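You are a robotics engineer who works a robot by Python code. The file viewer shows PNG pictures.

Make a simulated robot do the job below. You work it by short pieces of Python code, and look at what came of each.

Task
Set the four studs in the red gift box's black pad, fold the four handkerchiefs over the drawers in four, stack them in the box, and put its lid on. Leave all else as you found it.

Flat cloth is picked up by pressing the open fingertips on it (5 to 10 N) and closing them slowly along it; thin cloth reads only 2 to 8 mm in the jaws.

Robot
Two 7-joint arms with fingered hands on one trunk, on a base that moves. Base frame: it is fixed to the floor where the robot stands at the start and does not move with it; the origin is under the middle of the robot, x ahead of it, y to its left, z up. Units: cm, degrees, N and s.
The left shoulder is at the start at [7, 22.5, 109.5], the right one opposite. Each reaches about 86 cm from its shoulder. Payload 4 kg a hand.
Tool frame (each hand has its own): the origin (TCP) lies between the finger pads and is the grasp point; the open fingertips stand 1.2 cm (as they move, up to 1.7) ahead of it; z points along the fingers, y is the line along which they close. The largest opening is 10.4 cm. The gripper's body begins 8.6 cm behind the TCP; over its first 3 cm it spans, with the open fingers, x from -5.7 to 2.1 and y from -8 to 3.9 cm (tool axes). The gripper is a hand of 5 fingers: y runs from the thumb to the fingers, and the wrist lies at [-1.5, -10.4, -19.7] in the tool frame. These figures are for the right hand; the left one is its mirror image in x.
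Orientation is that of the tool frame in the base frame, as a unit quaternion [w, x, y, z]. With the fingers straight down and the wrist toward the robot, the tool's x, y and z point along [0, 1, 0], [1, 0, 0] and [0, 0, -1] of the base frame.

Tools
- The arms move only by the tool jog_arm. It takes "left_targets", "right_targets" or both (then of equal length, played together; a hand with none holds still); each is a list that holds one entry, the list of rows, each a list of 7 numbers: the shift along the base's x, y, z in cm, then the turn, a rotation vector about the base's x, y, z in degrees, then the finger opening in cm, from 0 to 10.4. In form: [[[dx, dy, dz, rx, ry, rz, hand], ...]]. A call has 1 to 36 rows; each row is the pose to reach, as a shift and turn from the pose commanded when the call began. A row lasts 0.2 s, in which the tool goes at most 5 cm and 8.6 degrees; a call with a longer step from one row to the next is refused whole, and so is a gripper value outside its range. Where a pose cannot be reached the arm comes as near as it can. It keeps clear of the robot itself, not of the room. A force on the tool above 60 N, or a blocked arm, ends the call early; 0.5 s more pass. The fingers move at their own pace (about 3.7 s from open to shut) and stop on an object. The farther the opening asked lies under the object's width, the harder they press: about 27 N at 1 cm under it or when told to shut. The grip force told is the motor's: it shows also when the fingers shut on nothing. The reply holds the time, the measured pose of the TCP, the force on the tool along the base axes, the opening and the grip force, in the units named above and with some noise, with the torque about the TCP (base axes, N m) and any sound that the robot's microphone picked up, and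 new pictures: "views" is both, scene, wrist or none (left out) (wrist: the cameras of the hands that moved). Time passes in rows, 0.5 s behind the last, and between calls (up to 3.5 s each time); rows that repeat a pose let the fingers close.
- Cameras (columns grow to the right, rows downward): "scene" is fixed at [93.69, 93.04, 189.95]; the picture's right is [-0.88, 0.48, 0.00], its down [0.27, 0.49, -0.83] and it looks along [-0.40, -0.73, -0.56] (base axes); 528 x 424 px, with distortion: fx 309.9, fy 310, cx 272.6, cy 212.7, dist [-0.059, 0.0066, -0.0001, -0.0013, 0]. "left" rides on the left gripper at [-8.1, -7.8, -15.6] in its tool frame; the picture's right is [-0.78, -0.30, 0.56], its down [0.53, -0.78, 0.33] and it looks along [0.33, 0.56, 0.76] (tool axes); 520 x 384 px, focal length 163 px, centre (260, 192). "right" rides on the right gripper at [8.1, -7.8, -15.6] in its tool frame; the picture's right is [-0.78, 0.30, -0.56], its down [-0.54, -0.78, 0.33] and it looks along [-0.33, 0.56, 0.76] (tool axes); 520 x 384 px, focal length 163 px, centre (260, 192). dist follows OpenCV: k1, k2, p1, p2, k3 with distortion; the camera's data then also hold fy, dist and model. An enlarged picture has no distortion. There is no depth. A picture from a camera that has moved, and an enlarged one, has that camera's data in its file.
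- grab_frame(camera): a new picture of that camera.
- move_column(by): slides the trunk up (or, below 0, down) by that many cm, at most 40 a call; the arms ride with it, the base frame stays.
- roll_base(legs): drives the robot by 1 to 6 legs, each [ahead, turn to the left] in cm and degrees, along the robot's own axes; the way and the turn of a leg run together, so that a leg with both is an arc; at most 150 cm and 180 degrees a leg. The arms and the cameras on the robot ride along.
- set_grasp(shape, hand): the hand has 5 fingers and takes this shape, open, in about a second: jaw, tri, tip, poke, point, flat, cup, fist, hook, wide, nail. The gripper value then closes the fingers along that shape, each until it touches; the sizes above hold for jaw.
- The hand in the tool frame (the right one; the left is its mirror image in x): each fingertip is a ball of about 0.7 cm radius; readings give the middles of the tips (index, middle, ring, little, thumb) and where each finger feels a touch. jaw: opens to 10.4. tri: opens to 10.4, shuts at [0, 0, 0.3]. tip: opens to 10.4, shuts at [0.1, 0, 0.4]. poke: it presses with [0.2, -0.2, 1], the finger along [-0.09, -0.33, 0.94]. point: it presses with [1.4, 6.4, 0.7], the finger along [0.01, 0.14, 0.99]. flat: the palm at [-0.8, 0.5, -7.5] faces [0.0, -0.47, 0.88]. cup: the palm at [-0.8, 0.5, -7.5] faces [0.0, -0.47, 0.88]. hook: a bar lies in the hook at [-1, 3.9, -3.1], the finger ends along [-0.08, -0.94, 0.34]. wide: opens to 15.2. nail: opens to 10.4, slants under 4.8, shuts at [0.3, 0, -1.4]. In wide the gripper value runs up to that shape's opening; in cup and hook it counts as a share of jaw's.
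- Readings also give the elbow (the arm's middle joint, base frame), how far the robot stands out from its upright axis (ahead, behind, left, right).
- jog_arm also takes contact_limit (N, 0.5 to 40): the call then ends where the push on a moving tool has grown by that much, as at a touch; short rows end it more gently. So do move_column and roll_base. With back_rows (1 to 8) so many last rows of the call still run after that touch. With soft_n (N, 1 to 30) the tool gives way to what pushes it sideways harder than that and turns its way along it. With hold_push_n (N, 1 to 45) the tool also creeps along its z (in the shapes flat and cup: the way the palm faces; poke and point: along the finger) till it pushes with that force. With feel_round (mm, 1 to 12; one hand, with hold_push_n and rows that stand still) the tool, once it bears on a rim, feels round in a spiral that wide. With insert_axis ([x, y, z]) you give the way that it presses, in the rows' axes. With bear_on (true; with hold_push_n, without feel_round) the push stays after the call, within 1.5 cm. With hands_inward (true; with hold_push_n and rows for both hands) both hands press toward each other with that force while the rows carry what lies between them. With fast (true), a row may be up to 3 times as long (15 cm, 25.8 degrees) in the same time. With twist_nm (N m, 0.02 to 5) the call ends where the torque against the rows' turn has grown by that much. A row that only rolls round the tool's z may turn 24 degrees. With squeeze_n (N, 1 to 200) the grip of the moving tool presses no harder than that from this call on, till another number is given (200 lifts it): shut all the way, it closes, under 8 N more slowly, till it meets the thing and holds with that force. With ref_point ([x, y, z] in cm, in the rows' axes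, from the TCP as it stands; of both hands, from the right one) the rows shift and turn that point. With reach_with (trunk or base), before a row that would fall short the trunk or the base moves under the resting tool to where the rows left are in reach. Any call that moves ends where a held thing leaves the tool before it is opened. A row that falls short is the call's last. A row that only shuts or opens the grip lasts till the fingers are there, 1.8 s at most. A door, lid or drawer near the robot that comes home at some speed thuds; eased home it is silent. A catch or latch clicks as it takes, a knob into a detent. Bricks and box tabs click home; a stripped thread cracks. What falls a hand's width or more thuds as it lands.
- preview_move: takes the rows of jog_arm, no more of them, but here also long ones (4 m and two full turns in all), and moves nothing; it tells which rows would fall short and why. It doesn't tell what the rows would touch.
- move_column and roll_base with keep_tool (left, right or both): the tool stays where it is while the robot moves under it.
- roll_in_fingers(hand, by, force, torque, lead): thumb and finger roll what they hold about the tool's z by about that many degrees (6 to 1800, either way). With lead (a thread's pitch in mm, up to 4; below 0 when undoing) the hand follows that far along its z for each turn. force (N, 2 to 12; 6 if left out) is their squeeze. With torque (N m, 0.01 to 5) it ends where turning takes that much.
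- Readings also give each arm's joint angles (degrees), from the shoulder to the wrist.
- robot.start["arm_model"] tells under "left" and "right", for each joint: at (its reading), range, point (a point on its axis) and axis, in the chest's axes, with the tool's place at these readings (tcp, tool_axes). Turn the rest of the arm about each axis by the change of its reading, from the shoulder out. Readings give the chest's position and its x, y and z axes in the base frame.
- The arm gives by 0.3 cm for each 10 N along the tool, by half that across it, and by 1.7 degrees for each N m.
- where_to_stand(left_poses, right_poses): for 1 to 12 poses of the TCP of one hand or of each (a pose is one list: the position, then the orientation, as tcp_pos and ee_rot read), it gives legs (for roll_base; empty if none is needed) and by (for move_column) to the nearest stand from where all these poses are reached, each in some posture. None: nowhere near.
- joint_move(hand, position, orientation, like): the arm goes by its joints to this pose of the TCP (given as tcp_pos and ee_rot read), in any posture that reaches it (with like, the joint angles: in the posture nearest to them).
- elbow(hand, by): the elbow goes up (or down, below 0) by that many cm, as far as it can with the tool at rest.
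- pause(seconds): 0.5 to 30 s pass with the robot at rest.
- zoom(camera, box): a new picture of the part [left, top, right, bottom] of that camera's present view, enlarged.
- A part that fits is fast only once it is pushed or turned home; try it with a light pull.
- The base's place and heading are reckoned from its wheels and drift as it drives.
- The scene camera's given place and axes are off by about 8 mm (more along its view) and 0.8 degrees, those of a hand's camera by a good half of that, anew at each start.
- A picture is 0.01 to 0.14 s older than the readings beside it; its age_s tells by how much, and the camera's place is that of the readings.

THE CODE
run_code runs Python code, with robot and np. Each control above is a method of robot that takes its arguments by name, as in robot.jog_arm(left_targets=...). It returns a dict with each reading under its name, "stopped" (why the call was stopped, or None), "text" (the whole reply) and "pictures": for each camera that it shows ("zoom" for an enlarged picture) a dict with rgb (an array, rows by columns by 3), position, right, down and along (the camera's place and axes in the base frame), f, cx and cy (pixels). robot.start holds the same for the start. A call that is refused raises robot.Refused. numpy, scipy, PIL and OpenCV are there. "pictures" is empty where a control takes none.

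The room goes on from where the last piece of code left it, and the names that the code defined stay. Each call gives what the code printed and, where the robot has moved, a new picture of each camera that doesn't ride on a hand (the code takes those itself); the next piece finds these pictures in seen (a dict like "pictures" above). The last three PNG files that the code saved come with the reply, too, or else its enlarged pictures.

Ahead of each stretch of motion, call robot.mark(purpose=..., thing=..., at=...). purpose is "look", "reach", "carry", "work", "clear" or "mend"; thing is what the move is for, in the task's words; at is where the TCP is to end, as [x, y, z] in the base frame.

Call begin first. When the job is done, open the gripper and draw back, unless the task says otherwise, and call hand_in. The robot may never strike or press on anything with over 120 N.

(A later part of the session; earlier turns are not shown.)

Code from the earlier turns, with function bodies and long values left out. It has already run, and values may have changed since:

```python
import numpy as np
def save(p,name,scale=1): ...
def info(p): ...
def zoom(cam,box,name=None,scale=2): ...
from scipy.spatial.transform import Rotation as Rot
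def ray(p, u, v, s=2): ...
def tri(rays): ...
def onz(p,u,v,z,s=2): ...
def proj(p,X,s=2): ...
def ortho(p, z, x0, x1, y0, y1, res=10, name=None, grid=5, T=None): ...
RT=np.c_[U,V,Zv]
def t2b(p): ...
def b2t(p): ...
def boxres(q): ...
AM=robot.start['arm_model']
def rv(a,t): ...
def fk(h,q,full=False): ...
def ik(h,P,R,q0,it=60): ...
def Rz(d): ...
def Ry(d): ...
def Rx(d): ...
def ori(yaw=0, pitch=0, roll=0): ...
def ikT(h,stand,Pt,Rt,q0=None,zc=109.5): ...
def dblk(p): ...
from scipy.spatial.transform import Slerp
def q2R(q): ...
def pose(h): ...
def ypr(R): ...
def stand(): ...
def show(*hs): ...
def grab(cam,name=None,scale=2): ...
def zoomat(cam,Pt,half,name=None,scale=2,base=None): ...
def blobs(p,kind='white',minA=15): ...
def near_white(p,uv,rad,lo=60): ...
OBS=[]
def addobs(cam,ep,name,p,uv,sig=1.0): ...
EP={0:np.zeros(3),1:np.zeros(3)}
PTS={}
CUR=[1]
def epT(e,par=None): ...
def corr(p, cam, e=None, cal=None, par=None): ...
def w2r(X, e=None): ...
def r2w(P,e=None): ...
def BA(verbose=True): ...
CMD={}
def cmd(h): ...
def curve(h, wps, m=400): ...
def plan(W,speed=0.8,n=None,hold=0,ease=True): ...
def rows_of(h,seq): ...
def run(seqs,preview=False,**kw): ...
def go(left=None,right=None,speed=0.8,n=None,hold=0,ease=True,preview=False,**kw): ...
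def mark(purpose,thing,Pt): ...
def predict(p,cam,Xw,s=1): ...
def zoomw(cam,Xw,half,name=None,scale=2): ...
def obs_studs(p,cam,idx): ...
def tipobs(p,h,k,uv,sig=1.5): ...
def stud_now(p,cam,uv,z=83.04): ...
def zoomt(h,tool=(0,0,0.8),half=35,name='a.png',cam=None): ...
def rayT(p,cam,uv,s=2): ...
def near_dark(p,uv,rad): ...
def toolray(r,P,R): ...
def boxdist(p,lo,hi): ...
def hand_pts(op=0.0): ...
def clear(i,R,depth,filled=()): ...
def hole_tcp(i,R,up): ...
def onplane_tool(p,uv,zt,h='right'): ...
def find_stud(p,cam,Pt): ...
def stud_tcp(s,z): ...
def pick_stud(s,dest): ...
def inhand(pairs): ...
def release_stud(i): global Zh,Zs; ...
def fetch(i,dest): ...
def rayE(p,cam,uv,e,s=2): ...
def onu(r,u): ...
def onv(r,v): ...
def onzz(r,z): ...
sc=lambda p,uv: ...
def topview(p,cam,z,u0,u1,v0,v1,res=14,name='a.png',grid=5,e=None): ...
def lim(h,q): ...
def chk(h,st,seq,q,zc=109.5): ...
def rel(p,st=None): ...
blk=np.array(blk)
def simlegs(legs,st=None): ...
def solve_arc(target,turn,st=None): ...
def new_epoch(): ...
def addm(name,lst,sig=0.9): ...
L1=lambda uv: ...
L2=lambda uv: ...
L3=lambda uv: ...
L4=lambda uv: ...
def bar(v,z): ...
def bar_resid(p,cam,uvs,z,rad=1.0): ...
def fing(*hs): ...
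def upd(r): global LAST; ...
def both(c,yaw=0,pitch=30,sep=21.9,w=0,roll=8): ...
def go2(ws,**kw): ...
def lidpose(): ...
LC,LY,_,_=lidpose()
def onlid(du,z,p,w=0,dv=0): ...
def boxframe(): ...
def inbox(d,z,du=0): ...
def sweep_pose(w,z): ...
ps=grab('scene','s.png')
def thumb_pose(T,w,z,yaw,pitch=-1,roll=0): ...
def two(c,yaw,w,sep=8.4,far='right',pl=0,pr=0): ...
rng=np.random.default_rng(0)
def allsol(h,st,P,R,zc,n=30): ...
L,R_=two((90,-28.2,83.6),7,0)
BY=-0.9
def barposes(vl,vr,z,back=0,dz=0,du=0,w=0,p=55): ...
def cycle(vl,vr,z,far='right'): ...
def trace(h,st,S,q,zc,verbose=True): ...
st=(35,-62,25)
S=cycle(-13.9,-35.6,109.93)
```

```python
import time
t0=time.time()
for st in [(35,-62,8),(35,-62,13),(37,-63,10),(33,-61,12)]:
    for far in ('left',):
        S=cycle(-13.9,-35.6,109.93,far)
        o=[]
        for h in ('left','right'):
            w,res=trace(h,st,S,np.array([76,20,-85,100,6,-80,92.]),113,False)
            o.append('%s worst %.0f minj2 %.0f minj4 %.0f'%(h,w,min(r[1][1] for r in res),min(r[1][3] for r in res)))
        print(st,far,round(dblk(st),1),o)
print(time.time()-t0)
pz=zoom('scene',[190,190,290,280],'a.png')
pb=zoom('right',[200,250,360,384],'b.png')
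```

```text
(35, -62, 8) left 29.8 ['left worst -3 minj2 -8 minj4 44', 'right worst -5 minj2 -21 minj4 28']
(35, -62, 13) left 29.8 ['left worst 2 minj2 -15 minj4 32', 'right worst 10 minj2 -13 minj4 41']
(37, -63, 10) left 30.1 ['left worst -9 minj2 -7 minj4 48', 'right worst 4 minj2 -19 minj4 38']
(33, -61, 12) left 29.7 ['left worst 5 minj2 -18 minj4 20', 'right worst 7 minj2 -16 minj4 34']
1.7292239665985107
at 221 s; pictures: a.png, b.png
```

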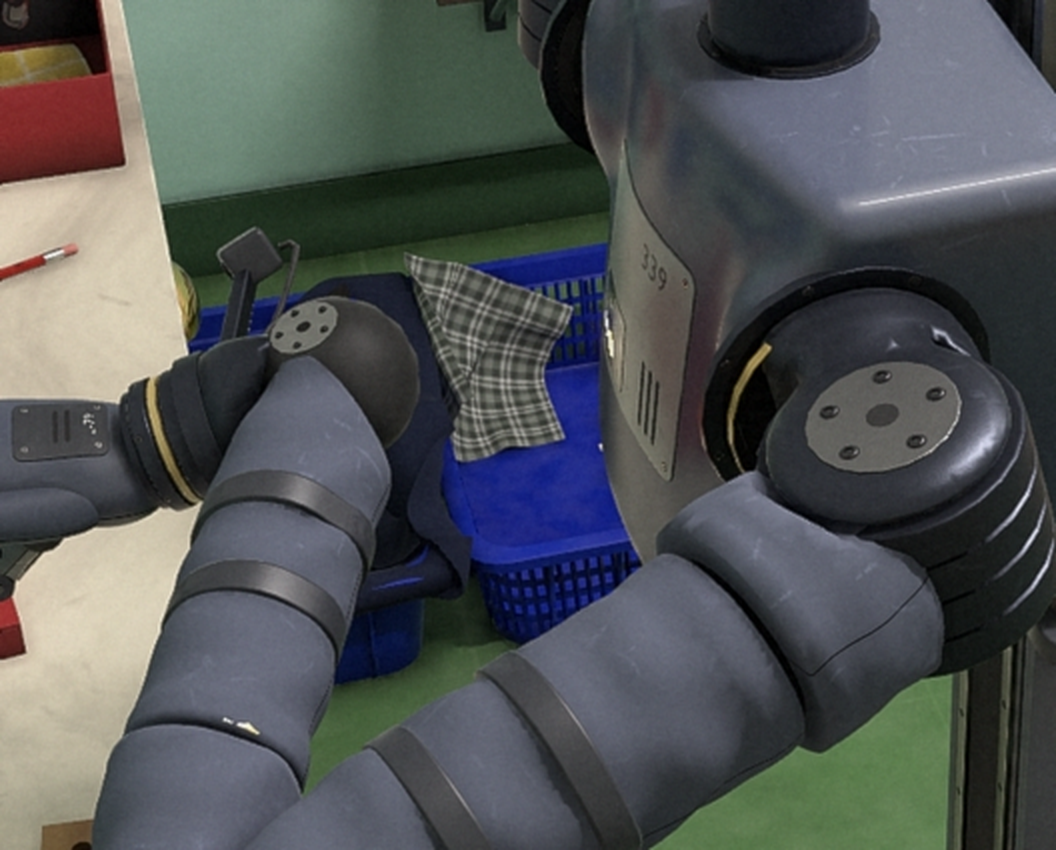

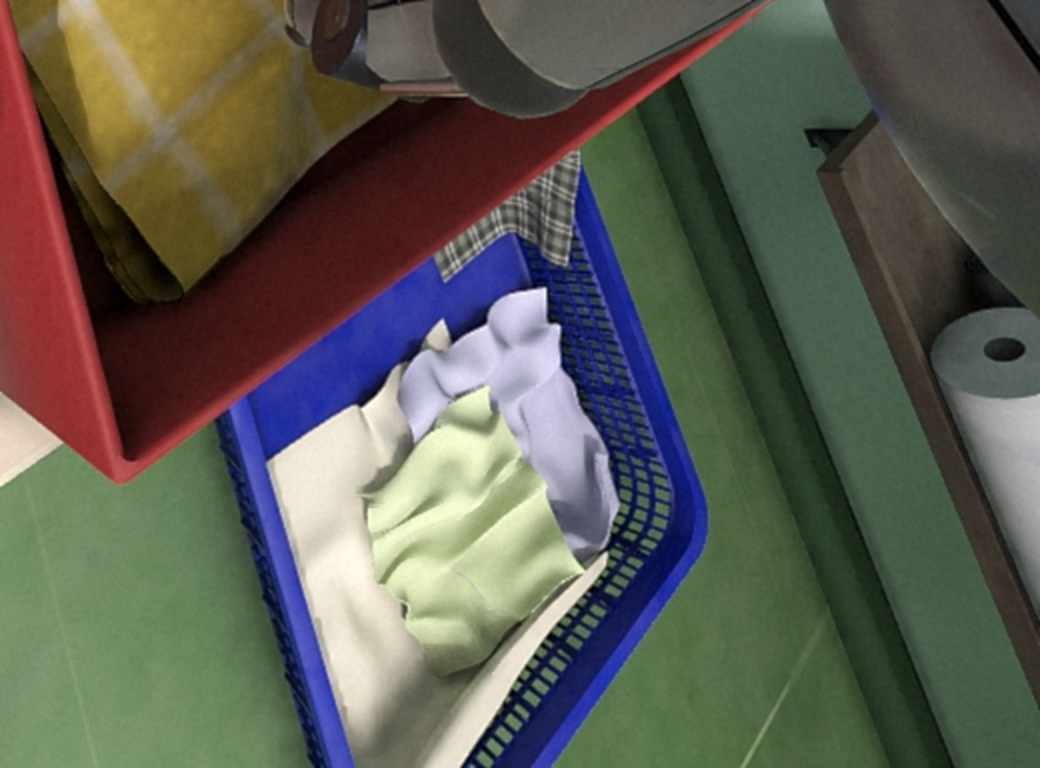

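```python
def atz(p,cam,uv,z):
    o,d=rayT(p,cam,uv); return o+d*(z-o[2])/d[2]
for uv in [(520,645),(340,685),(415,668)]: print('floor',np.round(atz(pz,'scene',uv,0),1))
for uv in [(218,420),(310,765)]: print('floor R',np.round(atz(pb,'right',uv,0),1))
for z in (10,15,20,25):
    print(z,[np.round(atz(pz,'scene',uv,z),1) for uv in [(490,565),(630,540),(360,610),(465,598)]],[np.round(atz(pb,'right',uv,z),1) for uv in [(228,410),(325,765)]])
print('wall',np.round(atz(pz,'scene',(400,245),0),1),np.round(atz(pb,'right',(800,520),0),1))
for z in (50,60,70): print('shelf',z,np.round(atz(pb,'right',(820,175),z),1),np.round(atz(ps,'scene',(460,372),z),1))
st=(35,-62,13); S=cycle(-13.9,-35.6,109.93,'left')
for h in ('left','right'): trace(h,st,S,np.array([76,20,-85,100,6,-80,92.]),113)
```

```text
floor [ 39.6 -97.1   0. ]
floor [ 56.9 -96.6   0. ]
floor [ 49.8 -96.9   0. ]
floor R [ 31.8 -96.2   0. ]
floor R [  2.4 -95.4   0. ]
10 [array([ 41.7, -97.8,  10. ]), array([ 28.4, -97.4,  10. ]), array([ 54.4, -95.1,  10. ]), array([ 44.9, -93.9,  10. ])] [array([ 36.2, -93.9,  10. ]), array([  8.5, -93.3,  10. ])]
15 [array([ 42.6, -92. ,  15. ]), array([ 29.6, -91.7,  15. ]), array([ 54.9, -89.4,  15. ]), array([ 45.6, -88.2,  15. ])] [array([ 38.3, -92.2,  15. ]), array([ 12.1, -91.6,  15. ])]
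20 [array([ 43.4, -86.2,  20. ]), array([ 30.8, -85.9,  20. ]), array([ 55.4, -83.7,  20. ]), array([ 46.4, -82.6,  20. ])] [array([ 40.5, -90.5,  20. ]), array([ 15.6, -89.9,  20. ])]
25 [array([ 44.3, -80.4,  25. ]), array([ 32. , -80.1,  25. ]), array([ 55.9, -78. ,  25. ]), array([ 47.2, -76.9,  25. ])] [array([ 42.6, -88.7,  25. ]), array([ 19.2, -88.2,  25. ])]
wall [  38.7 -167.1    0. ] [ -26.  -166.7    0. ]
shelf 50 [  38.2 -134.4   50. ] [  35.7 -141.4   50. ]
shelf 60 [  45.1 -121.2   60. ] [  38.3 -123.4   60. ]
shelf 70 [  52.1 -107.9   70. ] [  41.  -105.4   70. ]
    left pre [ 96  60 -94  79  22   1  75] margin 53 
    left bar [ 87  51 -86  67  20   4  72] margin 61 
    left off [ 128   61 -124   85   28    1   84] margin 23 
    left l1 [ 141   54 -145   95   61  -13   66] margin 2 
    left l2 [  96   59 -109   88   44  -18   62] margin 20 
    left l3 [ 72  73 -95 107  27 -23  70] margin 37 
    left l4 [ 79  80 -93 115  48 -32  53] margin 29 
    left m [ 75  50 -76  68 113 -56 -50] margin 37 
    left pin [ 75  22 -69  32 107 -86 -90] margin 29 
    left up [ 85  24 -66  38 107 -95 -81] margin 20 
    left mid [ 80  23 -69  80 103 -78 -45] margin 25 
    left rim [ 77   4 -76  82  94 -68 -30] margin 27 
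    left box [ 72 -15 -82  63  87 -61 -32] margin 8 
    left out [ 83 -12 -76  69  93 -69 -27] margin 10 
    right pre [ 85  -4 -78  76 -10 -86  84] margin 19 
    right bar [ 82  -6 -78  64 -13 -75  88] margin 17 
    right off [ 91  -7 -71  78  -5 -91  76] margin 16 
    right l1 [ 84   1 -66  85  12 -89  72] margin 20 
    right l2 [ 71   3 -75  79   7 -77  81] margin 25 
    right l3 [ 57   4 -80  95   0 -89  88] margin 26 
    right l4 [ 60   3 -75 102   7 -99  85] margin 16 
    right m [ 70   8 -79  95  41 -65  44] margin 23 
    right pin [ 73 -13 -76  41  87 -58 -37] margin 10 
    right up [ 85 -12 -72  45  91 -68 -30] margin 11 
    right mid [ 79  31 -72 109  87 -68  -4] margin 24 
    right rim [ 68  66 -68 134  91 -61 -11] margin 10 
    right box [ 53  88 -71 131 103 -48 -45] margin 10 
    right out [ 65  86 -58 134 113 -64 -33] margin 10
at 221 s; pictures: none, as the robot has not moved
```

```python
mark('clear','yellow handkerchief',[74,-66,101])
r=go(right=[(np.array([74,-66,101.]),ori(-45,10),4.2)],speed=0.8)
mark('reach','blue handkerchief',[53,-66,101])
r=upd(robot.roll_base(legs=[[-21.5,0]])); CMD.clear()
show('left','right'); print(r['stopped'])
st=stand()
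Pt=np.array([st[0],st[1],0])+Rz(st[2])@np.array([54,-22,105.]); Rt=ori(st[2]+5,35,8)
q,e=ikT('right',st,Pt,Rt,np.array([76,20,-85,120,6,-90,92.]),115.5); print(np.round(q),e)
```

```text
t 224.8 stopped None stand [15.83  3.19  1.  ] chest z 115.26
  left [ 62.02   2.69 103.09] ypr [ 0.  34.9 -8.1] w 4.11 grip 0.1 F [-1.64  0.98  0.4 ] q [76.4, 20.6, -84.4, 136.4, 7.2, -108.9, 92.6]
  right [ 53.13 -66.23 100.93] ypr [-44.8  10.1   0. ] w 4.14 grip 0.0 F [-0.75  0.66 -0.6 ] q [98.1, 113.2, -88.9, 103.1, -120.2, 61.3, -139.1]
None
[ 73.  74. -73. 135.  23. -52.  77.] 1.1246028290302098e-13
at 225 s; pictures: scene
```

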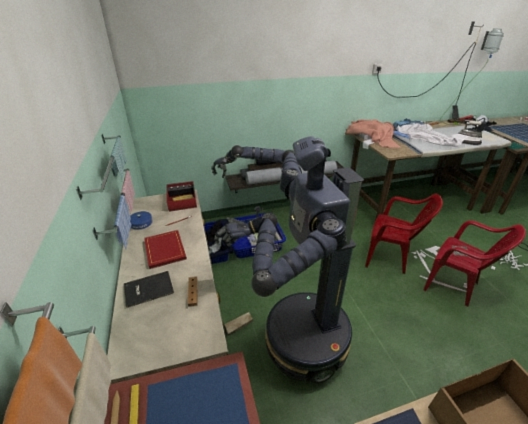

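```python
def quat(Rt):
    x,y,z,w=Rot.from_matrix(RT@Rt).as_quat(); return [float(w),float(x),float(y),float(z)]
Pt=np.array([st[0],st[1],0])+Rz(st[2])@np.array([54,-20,105.]); Rt=ori(st[2]+8,35,8)
q,e=ikT('right',st,Pt,Rt,np.array([76,40,-70,120,6,-70,85.]),115.3); print(np.round(q),e)
mark('reach','blue handkerchief',Pt)
r=upd(robot.joint_move(hand='right',position=[float(x) for x in t2b(Pt)],orientation=quat(Rt),like=[float(x) for x in q])); CMD.clear()
show('left','right'); print(r['stopped'], r['text'][:300])
```

```text
[ 68.  71. -67. 134.  25. -52.  74.] 9.105465058175168e-14
t 229.5 stopped None stand [15.83  3.19  1.1 ] chest z 115.32
  left [ 61.97   2.7  103.12] ypr [ 0.2 35.  -8. ] w 4.11 grip 0.0 F [-0.8   0.85  0.7 ] q [76.4, 20.6, -84.5, 136.4, 7.1, -108.9, 92.7]
  right [ 70.2  -15.84 104.97] ypr [ 9.1 35.1  8. ] w 4.14 grip 0.1 F [0.24 2.2  1.1 ] q [65.7, 69.7, -64.1, 133.9, 25.0, -53.1, 72.3]
None clock: 229.5
left_tcp_pos: [61.16, -10.35, 103.12]
left_ee_rot: [0.275, 0.752, 0.583, 0.137]
left_ft_force: [-0.6, 1.0, 0.7]
left_ft_torque: [-0.06, -0.14, -0.09]
left_width: 4.11
left_finger_force: 0.0
left_shape: tri
left_fingertips: [[-0.83, 2.83, 0.41], [0.77, 2.77, 0.38], [2.49, -0.81, -5.6], [
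at 230 s; pictures: scene
```

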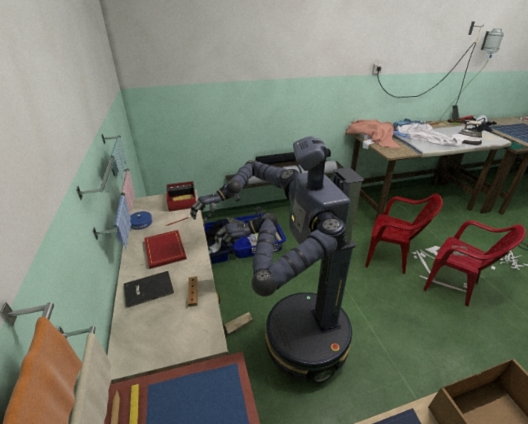

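```python
def virt(S,stv):
    s=stand(); Rr=Rz(s[2]-stv[2]); out={'left':[],'right':[]}
    for name,ps in S:
        for h,p in zip(('left','right'),ps):
            out[h].append((np.array([s[0],s[1],0])+Rr@(p[0]-np.array([stv[0],stv[1],0])),Rr@p[1],p[2]))
    return out
import re
def pv(seqs):
    t=run(seqs,True); return ' || '.join(l[:260] for l in t.split('\n') if 'fingertips' not in l)
for stv in [(34,-61.3,12),(34,-61.3,9),(34,-61.3,15)]:
  for far in ('left',):
    S=cycle(-13.9,-35.6,109.93,far)
    print(stv,far,[f'{i+1}:{n}' for i,(n,_) in enumerate(S)] if stv[2]==12 else '', pv(virt(S,stv)))
```

```text
(34, -61.3, 12) left ['1:pre', '2:bar', '3:off', '4:l1', '5:l2', '6:l3', '7:l4', '8:m', '9:pin', '10:up', '11:mid', '12:rim', '13:box', '14:out'] every row is in reach
(34, -61.3, 9) left  right hand would fall short: row 9, 10 (row 9: the arm would meet the robot's body; short by 0.5 cm and 2.0 degrees; another posture of the arm reaches the last pose; with reach_with the robot looks for a place from which the rows are in reach)
(34, -61.3, 15) left  left hand would fall short: row 9 (row 9: the arm is stretched; short by 0.5 cm and 2.0 degrees; the last pose is in reach with the trunk moved by -15.0 cm; with reach_with the robot looks for a place from which the rows are in reach)
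at 230 s; pictures: scene
```

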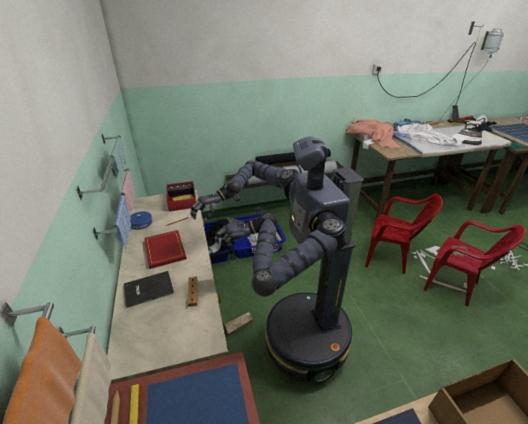

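```python
stv=(34,-61.3,12)
for sep in (0,3,5,6.5,7.5):
    S=cycle(-13.9,-35.6,109.93,'left')[:8]+[('pin',two(LC+[-1,-1,1.4],LY,4.5,sep,'left'))]
    print(sep,pv(virt(S,stv)))
for z in (129.92,109.93):
    print(z,pv(virt(cycle(-43.5,-65.2,z,'left'),stv)))
legs=[[0,-94],[33.5,0],[39,74],[0,31]]
def f(x): return simlegs([[0,x[0]],[x[1],0],[x[2],x[3]]])[0]
from scipy.optimize import least_squares
def res(x):
    p,md=simlegs([[0,x[0]],[x[1],0],[x[2],x[3]]]); 
    return [p[0]-34,p[1]+61.3,0.05*(x[0]+95),0.05*(x[3]-72)]
x=least_squares(res,[-94,33,39,74]).x; print(x, simlegs([[0,x[0]],[x[1],0],[x[2],x[3]]]))
```

```text
0 right hand would fall short: row 9 (row 9: the arm is stretched; short by 0.5 cm and 2.0 degrees; the last pose is in reach with the trunk moved by -15.0 cm; with reach_with the robot looks for a place from which the rows are in reach)
3 every row is in reach
5 every row is in reach
6.5 every row is in reach
7.5 every row is in reach
129.92 every row is in reach
109.93 every row is in reach
[-95.    32.12  40.94  72.  ] (array([ 34. , -61.3, -21.9]), np.float64(29.527968269498675))
at 230 s; pictures: scene
```

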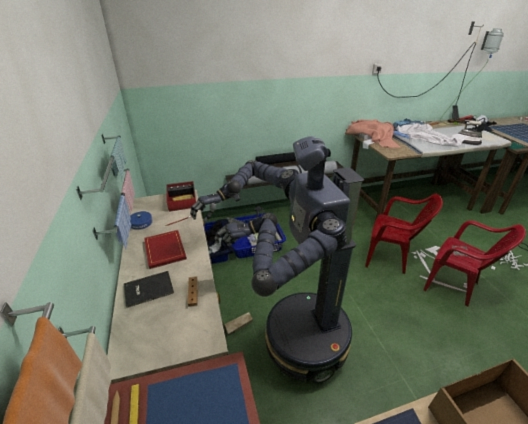

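```python
pz=zoom('scene',[215,285,365,405],'a.png')
pl=grab('left','b.png')
print(blk, CUR, epT(CUR[0]))
topview(pz,'scene',0,-15,70,-45,35,res=9,name='c.png',grid=10)
```

```text
[[ 46.   -34.32]
 [ 44.51 -27.85]
 [ 63.66 -21.09]
 [ 64.74 -28.86]] [2] (array([[ 1.  , -0.01,  0.  ],
       [ 0.01,  1.  ,  0.  ],
       [ 0.  ,  0.  ,  1.  ]]), array([ 0.72, -0.38,  0.  ]))
at 230 s; pictures: a.png, b.png, c.png
```

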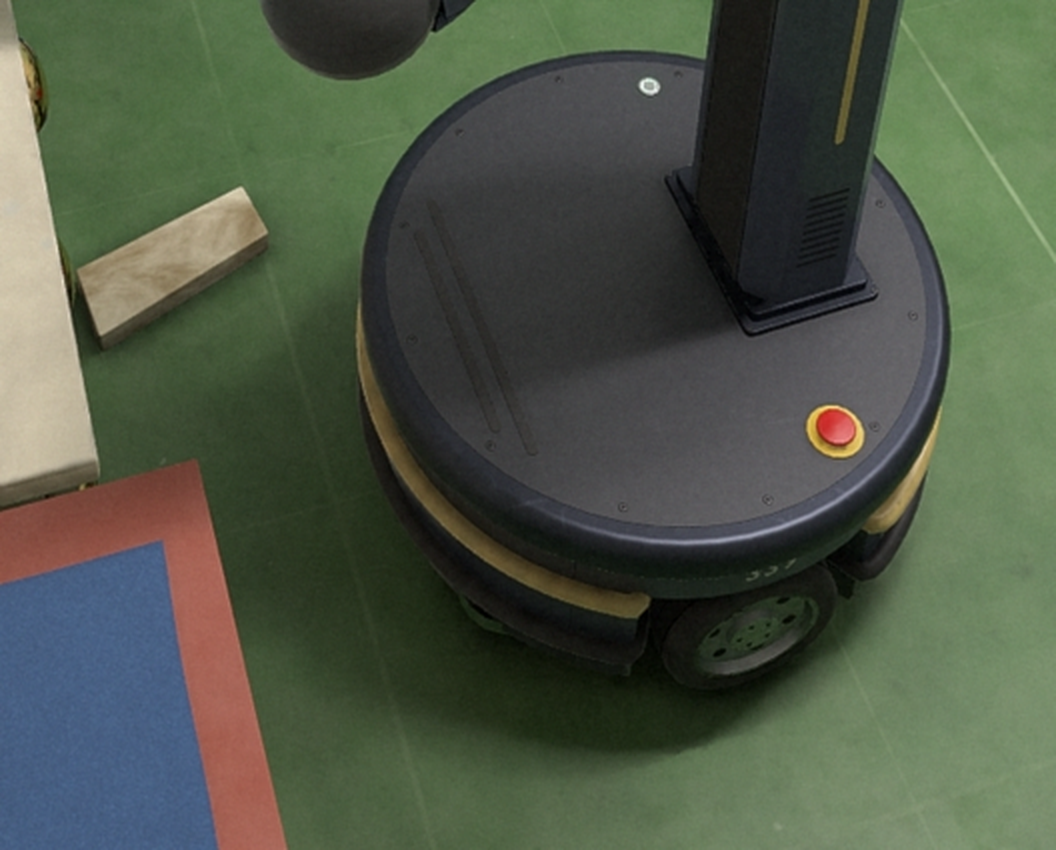

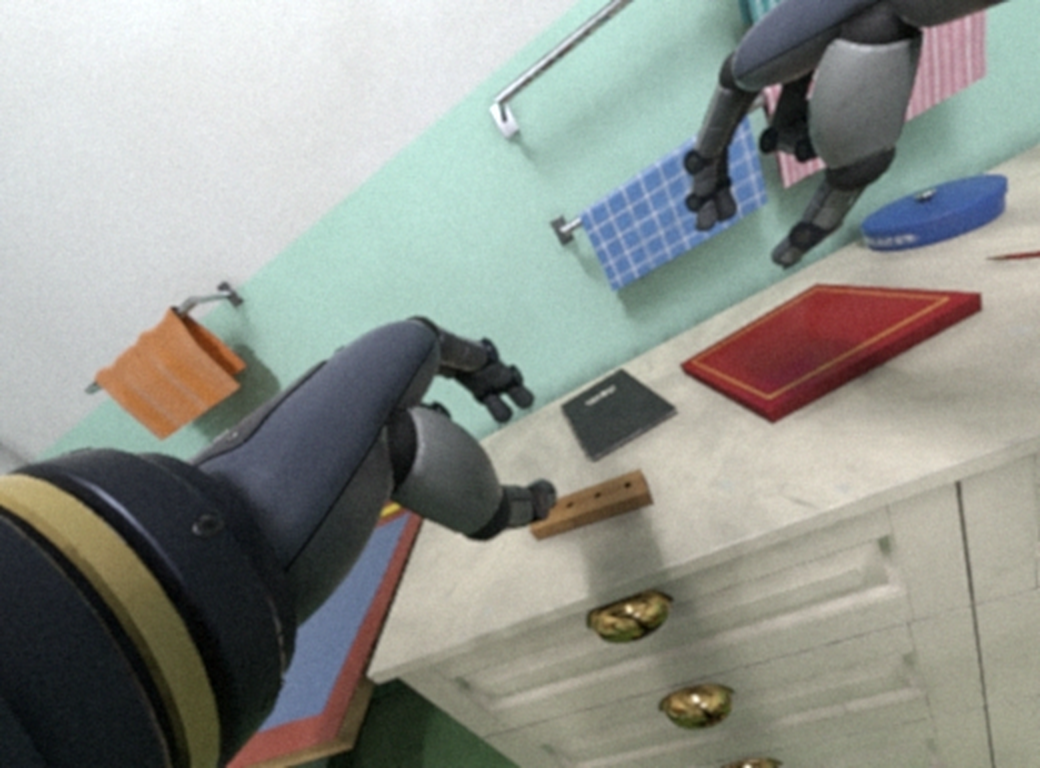

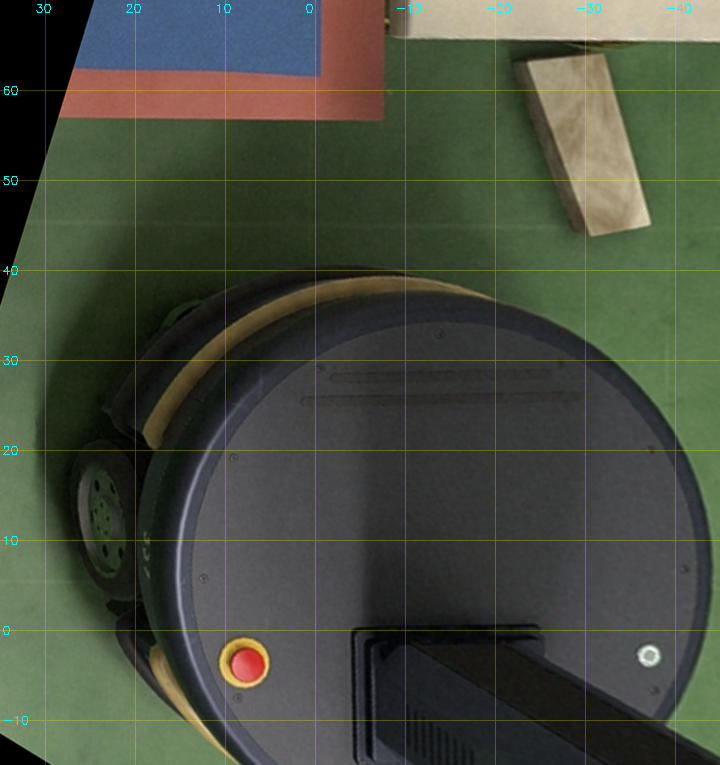

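```python
blk=np.array([[45.6,-35.3],[44.4,-28.7],[63.2,-22.1],[64.5,-30.2]])
TGT=(33.8,-61.9,12)
def res(x):
    p,md=simlegs([[0,x[0]],[x[1],0],[x[2],x[3]]]); 
    return [p[0]-TGT[0],p[1]-TGT[1],0.05*(x[0]+95.5),0.05*(x[3]-72)]
x=least_squares(res,[-94,33,39,74]).x; print(x, simlegs([[0,x[0]],[x[1],0],[x[2],x[3]]]))
mark('reach','blue handkerchief',[-8,-83,105])
r=upd(robot.roll_base(legs=[[0,round(float(x[0]),1)],[round(float(x[1]),1),0]])); CMD.clear()
show('left','right'); print(r['stopped'])
pz=zoom('scene',[215,225,365,345],'a.png')
pl=grab('left','b.png'); pr=grab('right','c.png')
```

```text
[-95.5   31.99  41.66  72.  ] (array([ 33.8, -61.9, -22.4]), np.float64(29.09982817818693))
t 235.8 stopped None stand [ 13.37 -28.79 -93.9 ] chest z 115.32
  left [  8.72 -74.77 103.19] ypr [-95.1  35.1  -8. ] w 4.11 grip 0.0 F [-0.38  2.27  0.  ] q [76.4, 20.6, -84.4, 136.4, 7.1, -108.9, 92.6]
  right [-10.53 -81.24 105.06] ypr [-86.1  35.2   7.9] w 4.14 grip 0.0 F [ 2.34 -0.42  0.8 ] q [65.6, 69.8, -63.9, 134.0, 25.1, -53.0, 72.2]
None
at 236 s; pictures: scene, a.png, b.png, c.png
```

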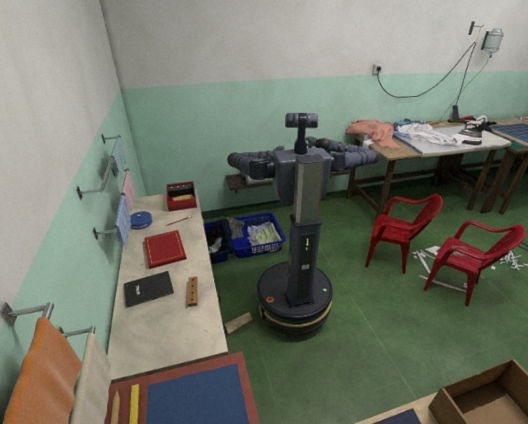

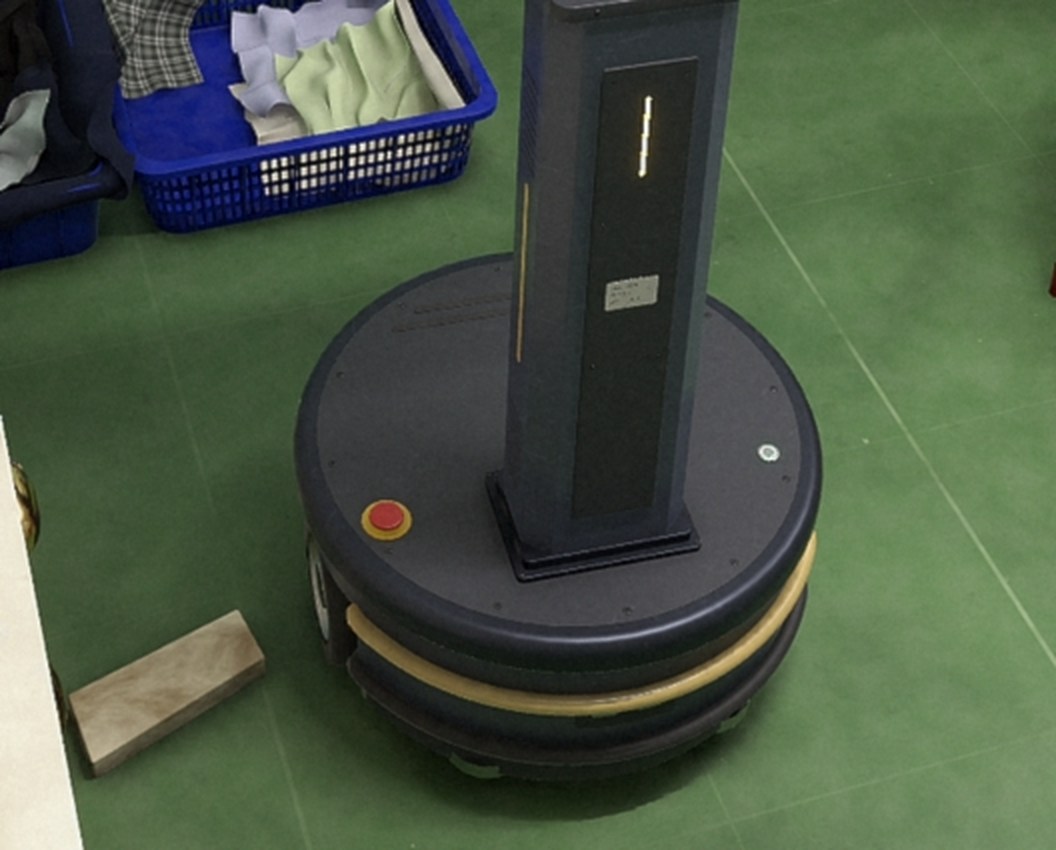

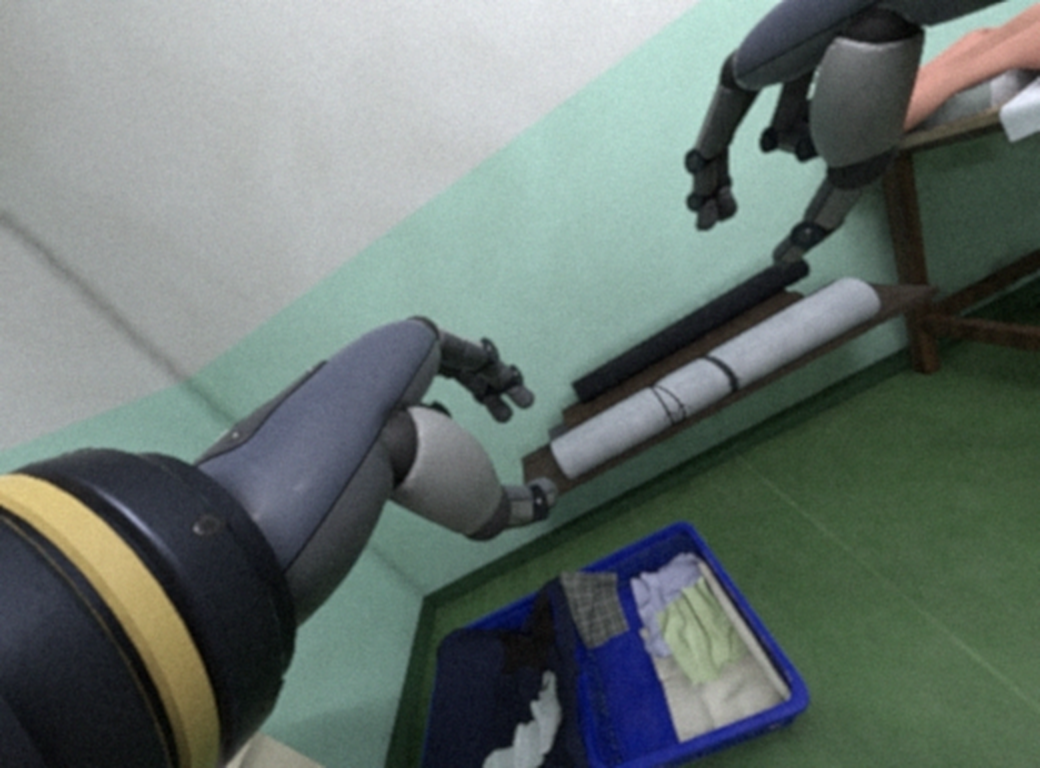

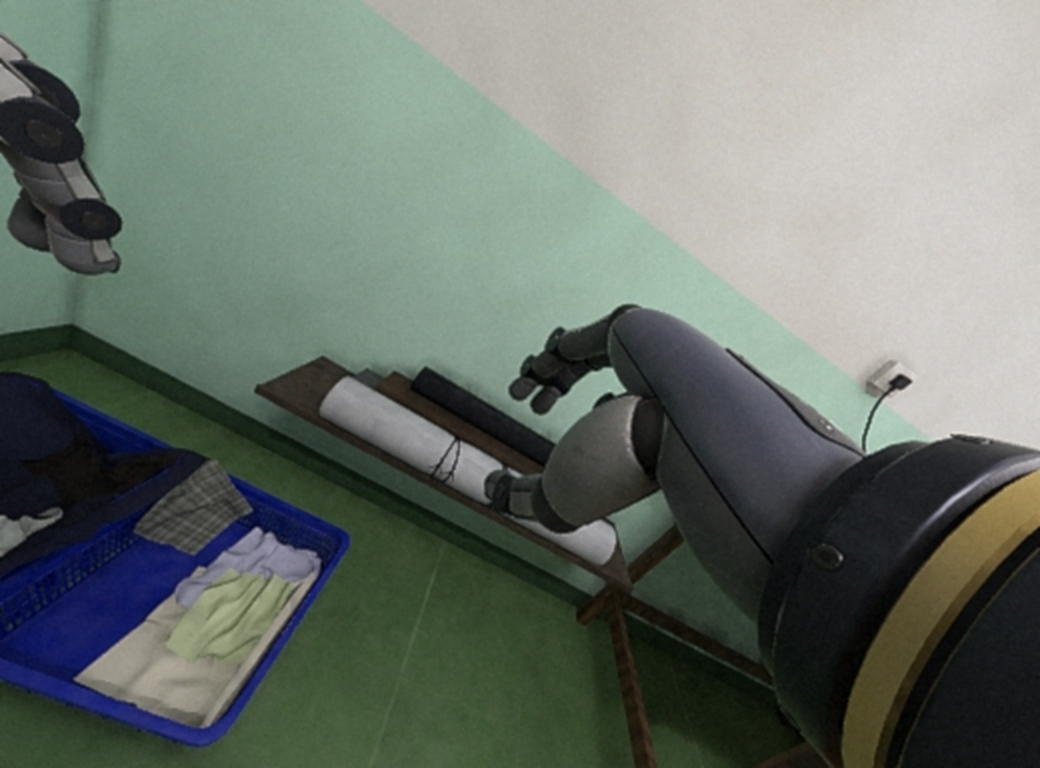

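```python
pz0=zoom('scene',[215,285,365,405])
for z in (22,26,30):
    s0=np.array([15.83,3.19,1.1]); s1=np.array(stand())
    for a,b in (((650,86),(768,452)),((835,427),(387,514))):
        A=atz(pz0,'scene',a,z); B=atz(pz,'scene',b,z)
        la=Rz(s0[2]).T@(A-[s0[0],s0[1],0]); pred=Rz(s1[2])@la+[s1[0],s1[1],0]
        print(z,'local',np.round(la,1),'err',np.round(B-pred,1))
for uv in [(165,232),(460,178)]: print('basket floor',np.round(atz(pz,'scene',uv,0),1))
print(np.round(tri([rayT(pl,'left',(800,712)),rayT(pr,'right',(205,745))]),1) if False else '')
def tri2(rs):
    A=np.zeros((3,3)); b=np.zeros(3)
    for o,d in rs:
        d=d/np.linalg.norm(d); M=np.eye(3)-np.outer(d,d); A+=M; b+=M@o
    return np.linalg.solve(A,b)
print('rim corner',np.round(tri2([rayT(pl,'left',(803,708)),rayT(pr,'right',(205,743)),rayT(pz,'scene',(488,112))]),1))
```

```text
22 local [-10.5 -23.1  22. ] err [ 1.  -6.6  0. ]
22 local [-10.5  16.3  22. ] err [ 1.1 -7.6  0. ]
26 local [ -8.8 -20.   26. ] err [-0.  -1.6  0. ]
26 local [-8.8 18.5 26. ] err [ 0.  -2.6  0. ]
30 local [ -7.2 -17.   30. ] err [-1.1  3.5  0. ]
30 local [-7.2 20.6 30. ] err [-1.   2.5  0. ]
basket floor [ 40.2 -97.7   0. ]
basket floor [  0.3 -96.6   0. ]

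rim corner [ -1.3 -91.7  14.7]
at 236 s; pictures: 467_zoom.png
```

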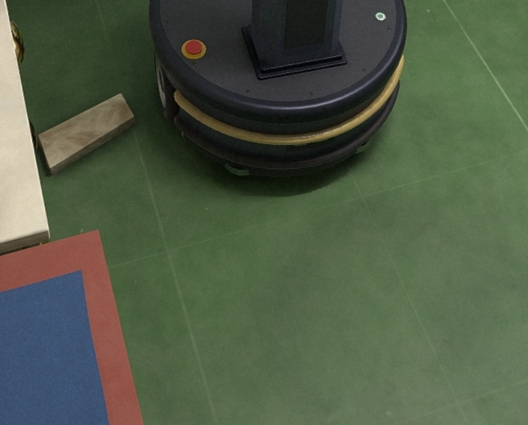

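```python
def res(x):
    p,md=simlegs([[x[0],0],[x[1],x[2]]]); return [p[0]-33.9,p[1]+61.7,0.001*x[0]]
x=least_squares(res,[0,41,72]).x; p,md=simlegs([[x[0],0],[x[1],x[2]]]); print(x,p,md)
def res(x):
    p,md=simlegs([[x[0],x[1]]]); return [p[0]-33.9,p[1]+61.7]
x=least_squares(res,[41,72]).x; p,md=simlegs([[x[0],x[1]]]); print(x,p,md)
legs=[[round(float(x[0]),1),round(float(x[1]),1)],[0,round(float(12-p[2]),1)]]
assert md>28.8
mark('reach','blue handkerchief',[91,-70,105])
r=upd(robot.roll_base(legs=legs)); CMD.clear(); new_epoch()
show('left','right'); print(r['stopped'])
pl=grab('left','b.png'); pr=grab('right','c.png')
print(list(PTS))
```

```text
[ 0.   41.44 71.71] [ 33.9  -61.7  -22.19] 28.876461001999367
[41.44 71.71] [ 33.9  -61.7  -22.19] 28.876461001999367
t 241.3 stopped None stand [ 32.9  -60.82  12.6 ] chest z 115.32
  left [ 78.65 -51.91 103.15] ypr [11.7 34.9 -8.2] w 4.11 grip 0.0 F [-1.42  0.92  1.1 ] q [76.3, 20.6, -84.3, 136.4, 7.1, -108.9, 92.4]
  right [ 90.35 -68.48 104.96] ypr [20.7 35.1  7.9] w 4.14 grip 0.0 F [-0.15  2.63  1.1 ] q [65.4, 69.8, -63.8, 134.0, 25.0, -53.1, 72.2]
None
['s0', 's1', 's2', 's3', 'b0', 'b1', 'b2', 'b3', 'b4', 'b5', 'h3', 'bb00', 'bb10', 'h0', 'h1', 'h2', 't00', 't01', 't10', 'tc', 'bFL', 'bFR', 'lbL', 'lbR', 'lp0', 'lp1', 'nb', 'ubL', 'up0', 'up1', 'yFL', 'yFR', 'lidFL', 'lidFR', 'lidNL', 'lidNR']
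at 241 s; pictures: scene, b.png, c.png
```

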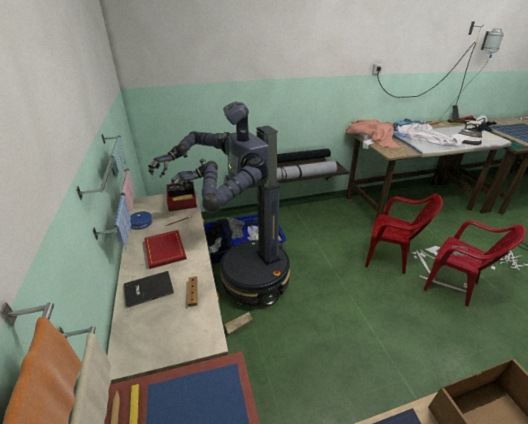

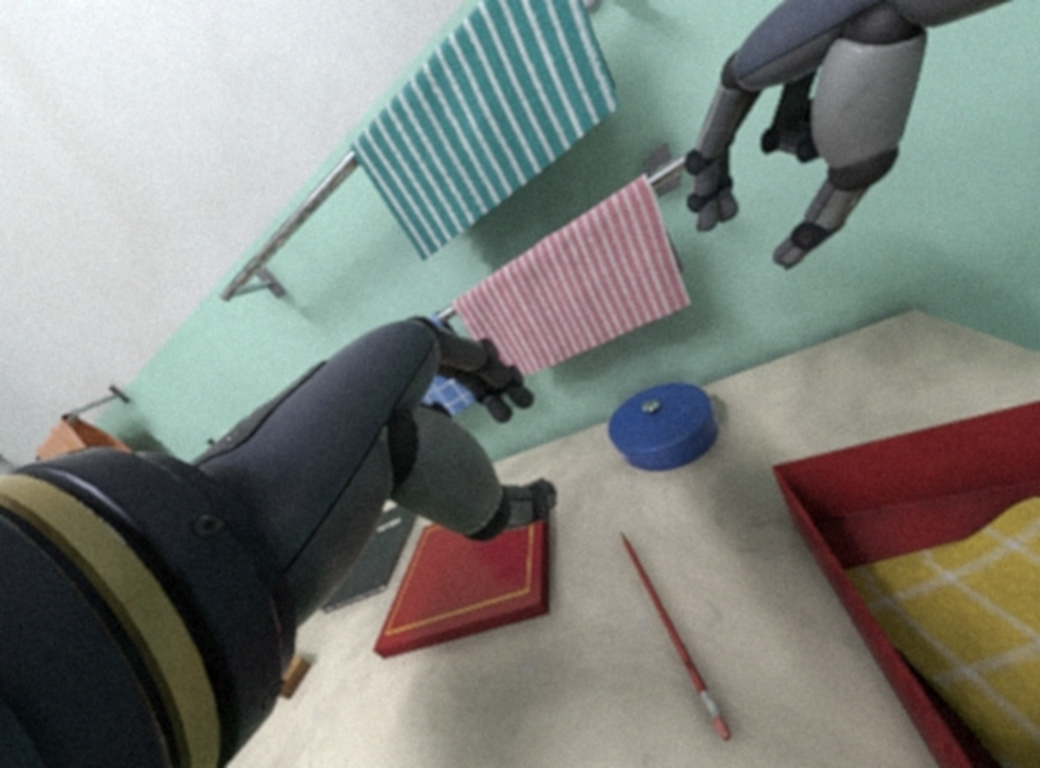

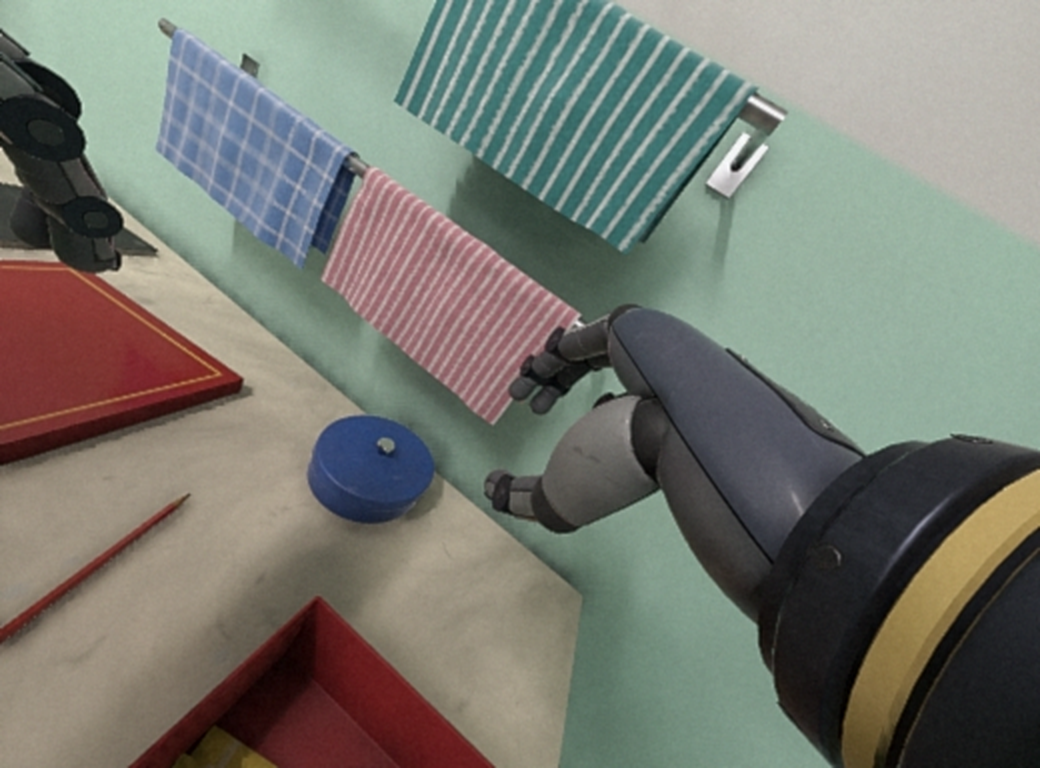

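```python
for n in ['tc','bFL','bFR','lbL','lbR','lp0','lp1','nb','ubL','up0','up1','lidFL','lidFR','lidNL','lidNR','t10']:
    X=PTS[n]; print(n,np.round(w2r(X),2),'L',np.round(2*np.array(predict(pl,'left',X))),'R',np.round(2*np.array(predict(pr,'right',X))))
```

```text
tc [ 67.36 -89.16  80.14] L [8512. 2777.] R [ 115. 4499.]
bFL [104.86 -11.59  97.15] L [382. 445.] R [161. 155.]
bFR [104.75 -37.84  96.75] L [499. 392.] R [310. 277.]
lbL [105.61  -8.96 109.93] L [325. 394.] R [173.  33.]
lbR [105.09 -70.7  109.94] L [698. 154.] R [615. 354.]
lp0 [114.19  -8.28 112.35] L [345. 363.] R [253.  60.]
lp1 [113.67 -11.   112.49] L [351. 358.] R [263.  66.]
nb [109.4   -7.06  81.22] L [429. 491.] R [164. 255.]
ubL [105.62  -8.94 129.92] L [230. 294.] R [ 210. -210.]
up0 [114.14  -8.23 132.46] L [262. 271.] R [ 298. -134.]
up1 [113.86 -10.93 132.46] L [269. 263.] R [ 312. -126.]
lidFL [ 98.12 -14.82  82.23] L [430. 525.] R [ 85. 269.]
lidFR [100.96 -39.01  82.23] L [551. 475.] R [250. 385.]
lidNL [ 79.56 -17.03  82.23] L [380. 649.] R [-322.  255.]
lidNR [ 82.4  -41.22  82.23] L [551. 601.] R [-23. 466.]
t10 [ 86.93 -64.58  87.44] L [780. 468.] R [315. 605.]
at 241 s; pictures: none, as the robot has not moved
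```

```python
from PIL import Image, ImageDraw
def tile(lst,name):
    # lst of (cam,pointname or world point,half)
    W,H=520,384; im=Image.new('RGB',(2*W,H*((len(lst)+1)//2))); out=[]
    for i,(cam,n,half) in enumerate(lst):
        X=PTS[n] if isinstance(n,str) else r2w(np.array(n,float)); p=zoomw(cam,X,half); out.append((cam,p))
        t=Image.fromarray(np.array(p['rgb'],np.uint8)); d=ImageDraw.Draw(t); u,v=predict(p,cam,X)
        d.ellipse([u-3,v-3,u+3,v+3],outline=(0,255,0)); d.text((4,4),f'{cam} {n}',fill=(255,255,0))
        im.paste(t.crop((0,0,W,H)),((i%2)*W,(i//2)*H))
    im.save(name); return out
def tpick(T,i,x,y): return (T[i][0],CUR[0],T[i][1],(2*(x-(i%2)*520),2*(y-(i//2)*384)))
T1=tile([('right','lidFR',43),('right','lbL',43),('right','nb',43),('right','t10',43)],'a.png')
T2=tile([('left','lidNL',43),('left','lidNR',43),('left','ubL',43),('left','t10',43)],'b.png')
```

```text
at 241 s; pictures: a.png, b.png
```

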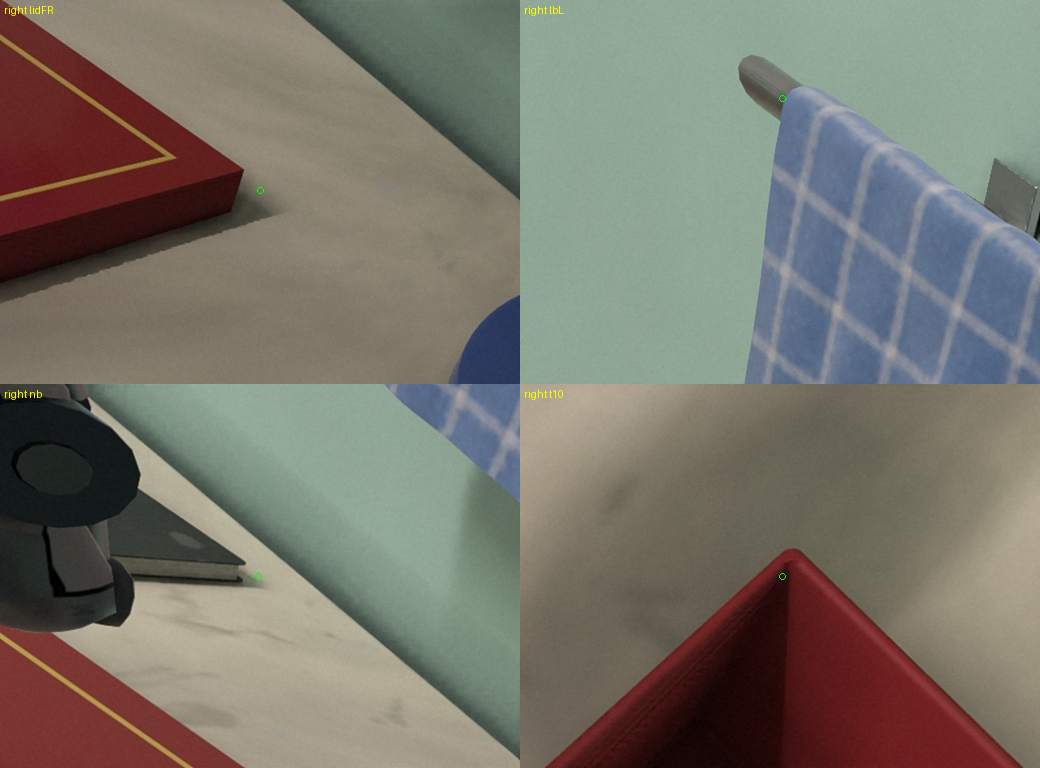

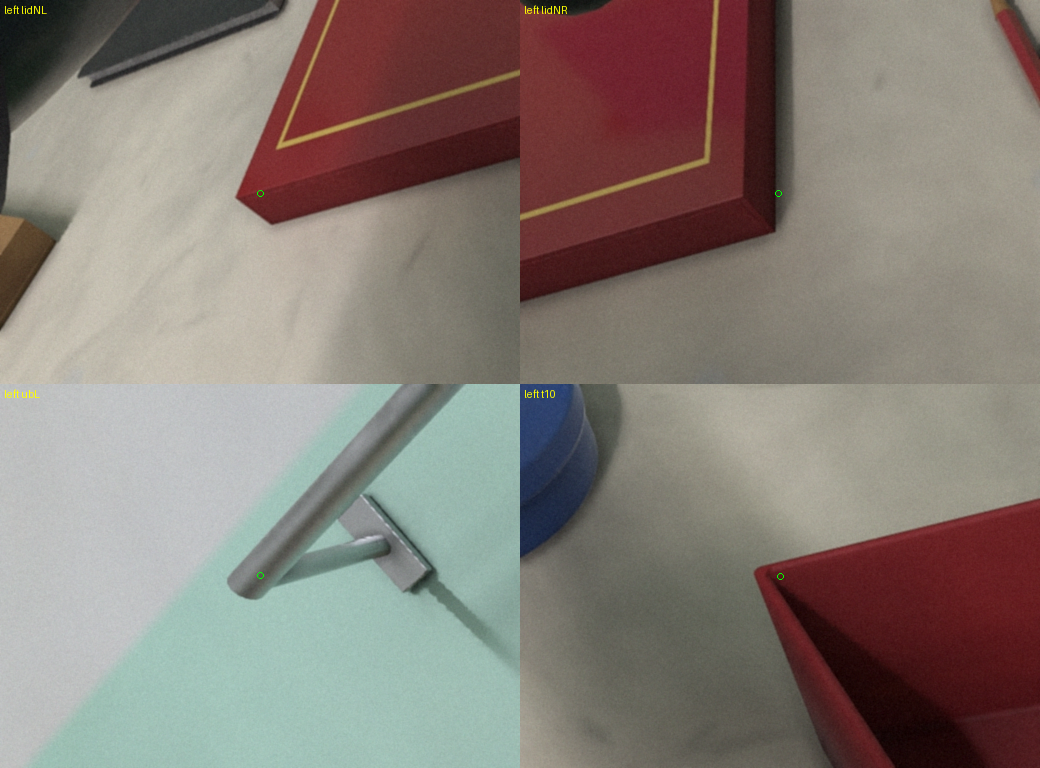

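```python
addm('lidFR',[tpick(T1,0,244,170)]); addm('lbL',[tpick(T1,1,751,69)],1.5); addm('nb',[tpick(T1,2,245,563)],1.5)
addm('lidNL',[tpick(T2,0,236,197)]); addm('lidNR',[tpick(T2,1,744,197)]); addm('ubL',[tpick(T2,2,244,587)],1.5)
addm('x10',[tpick(T1,3,794,547),tpick(T2,3,753,569)],1.5)
s=BA(False); print('rms',np.sqrt(np.mean(s.fun[:2*len(OBS)]**2)).round(2),'last',np.round(s.fun[2*len(OBS)-16:2*len(OBS)],1)); print(EP[CUR[0]])
for n in ['tc','bFL','bFR','lbL','lbR','ubL','lidFL','lidFR','lidNL','lidNR','t10','x10']: print(n,np.round(w2r(PTS[n]),2))
LC,LY,a,b=lidpose(); print(LC,LY,a,b)
topview(pr,'right',80.15,66,116,-92,-8,res=11,name='a.png',grid=5)
```

```text
rms 0.59 last [-1.3  0.   0.2  1.6 -0.7  0.1  0.2  0.1  0.4 -0.7 -0.3  0.3 -0.1 -0.3  0.3  0.1]
[ 0.67 -1.17  0.  ]
tc [ 67.81 -88.05  80.1 ]
bFL [104.82 -10.22  97.19]
bFR [104.91 -36.47  96.75]
lbL [105.47  -7.57 110.  ]
lbR [105.39 -69.31 109.99]
ubL [105.5   -7.57 129.92]
lidFL [ 98.15 -13.52  82.21]
lidFR [101.14 -37.74  82.21]
lidNL [ 79.54 -15.77  82.2 ]
lidNR [ 82.52 -39.99  82.21]
t10 [ 87.23 -63.34  87.41]
x10 [ 87.65 -64.24  87.19]
[ 90.34 -26.75  82.21] 7.038421334586473 24.404108402459226 18.74716302108097
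at 241 s; pictures: a.png
```

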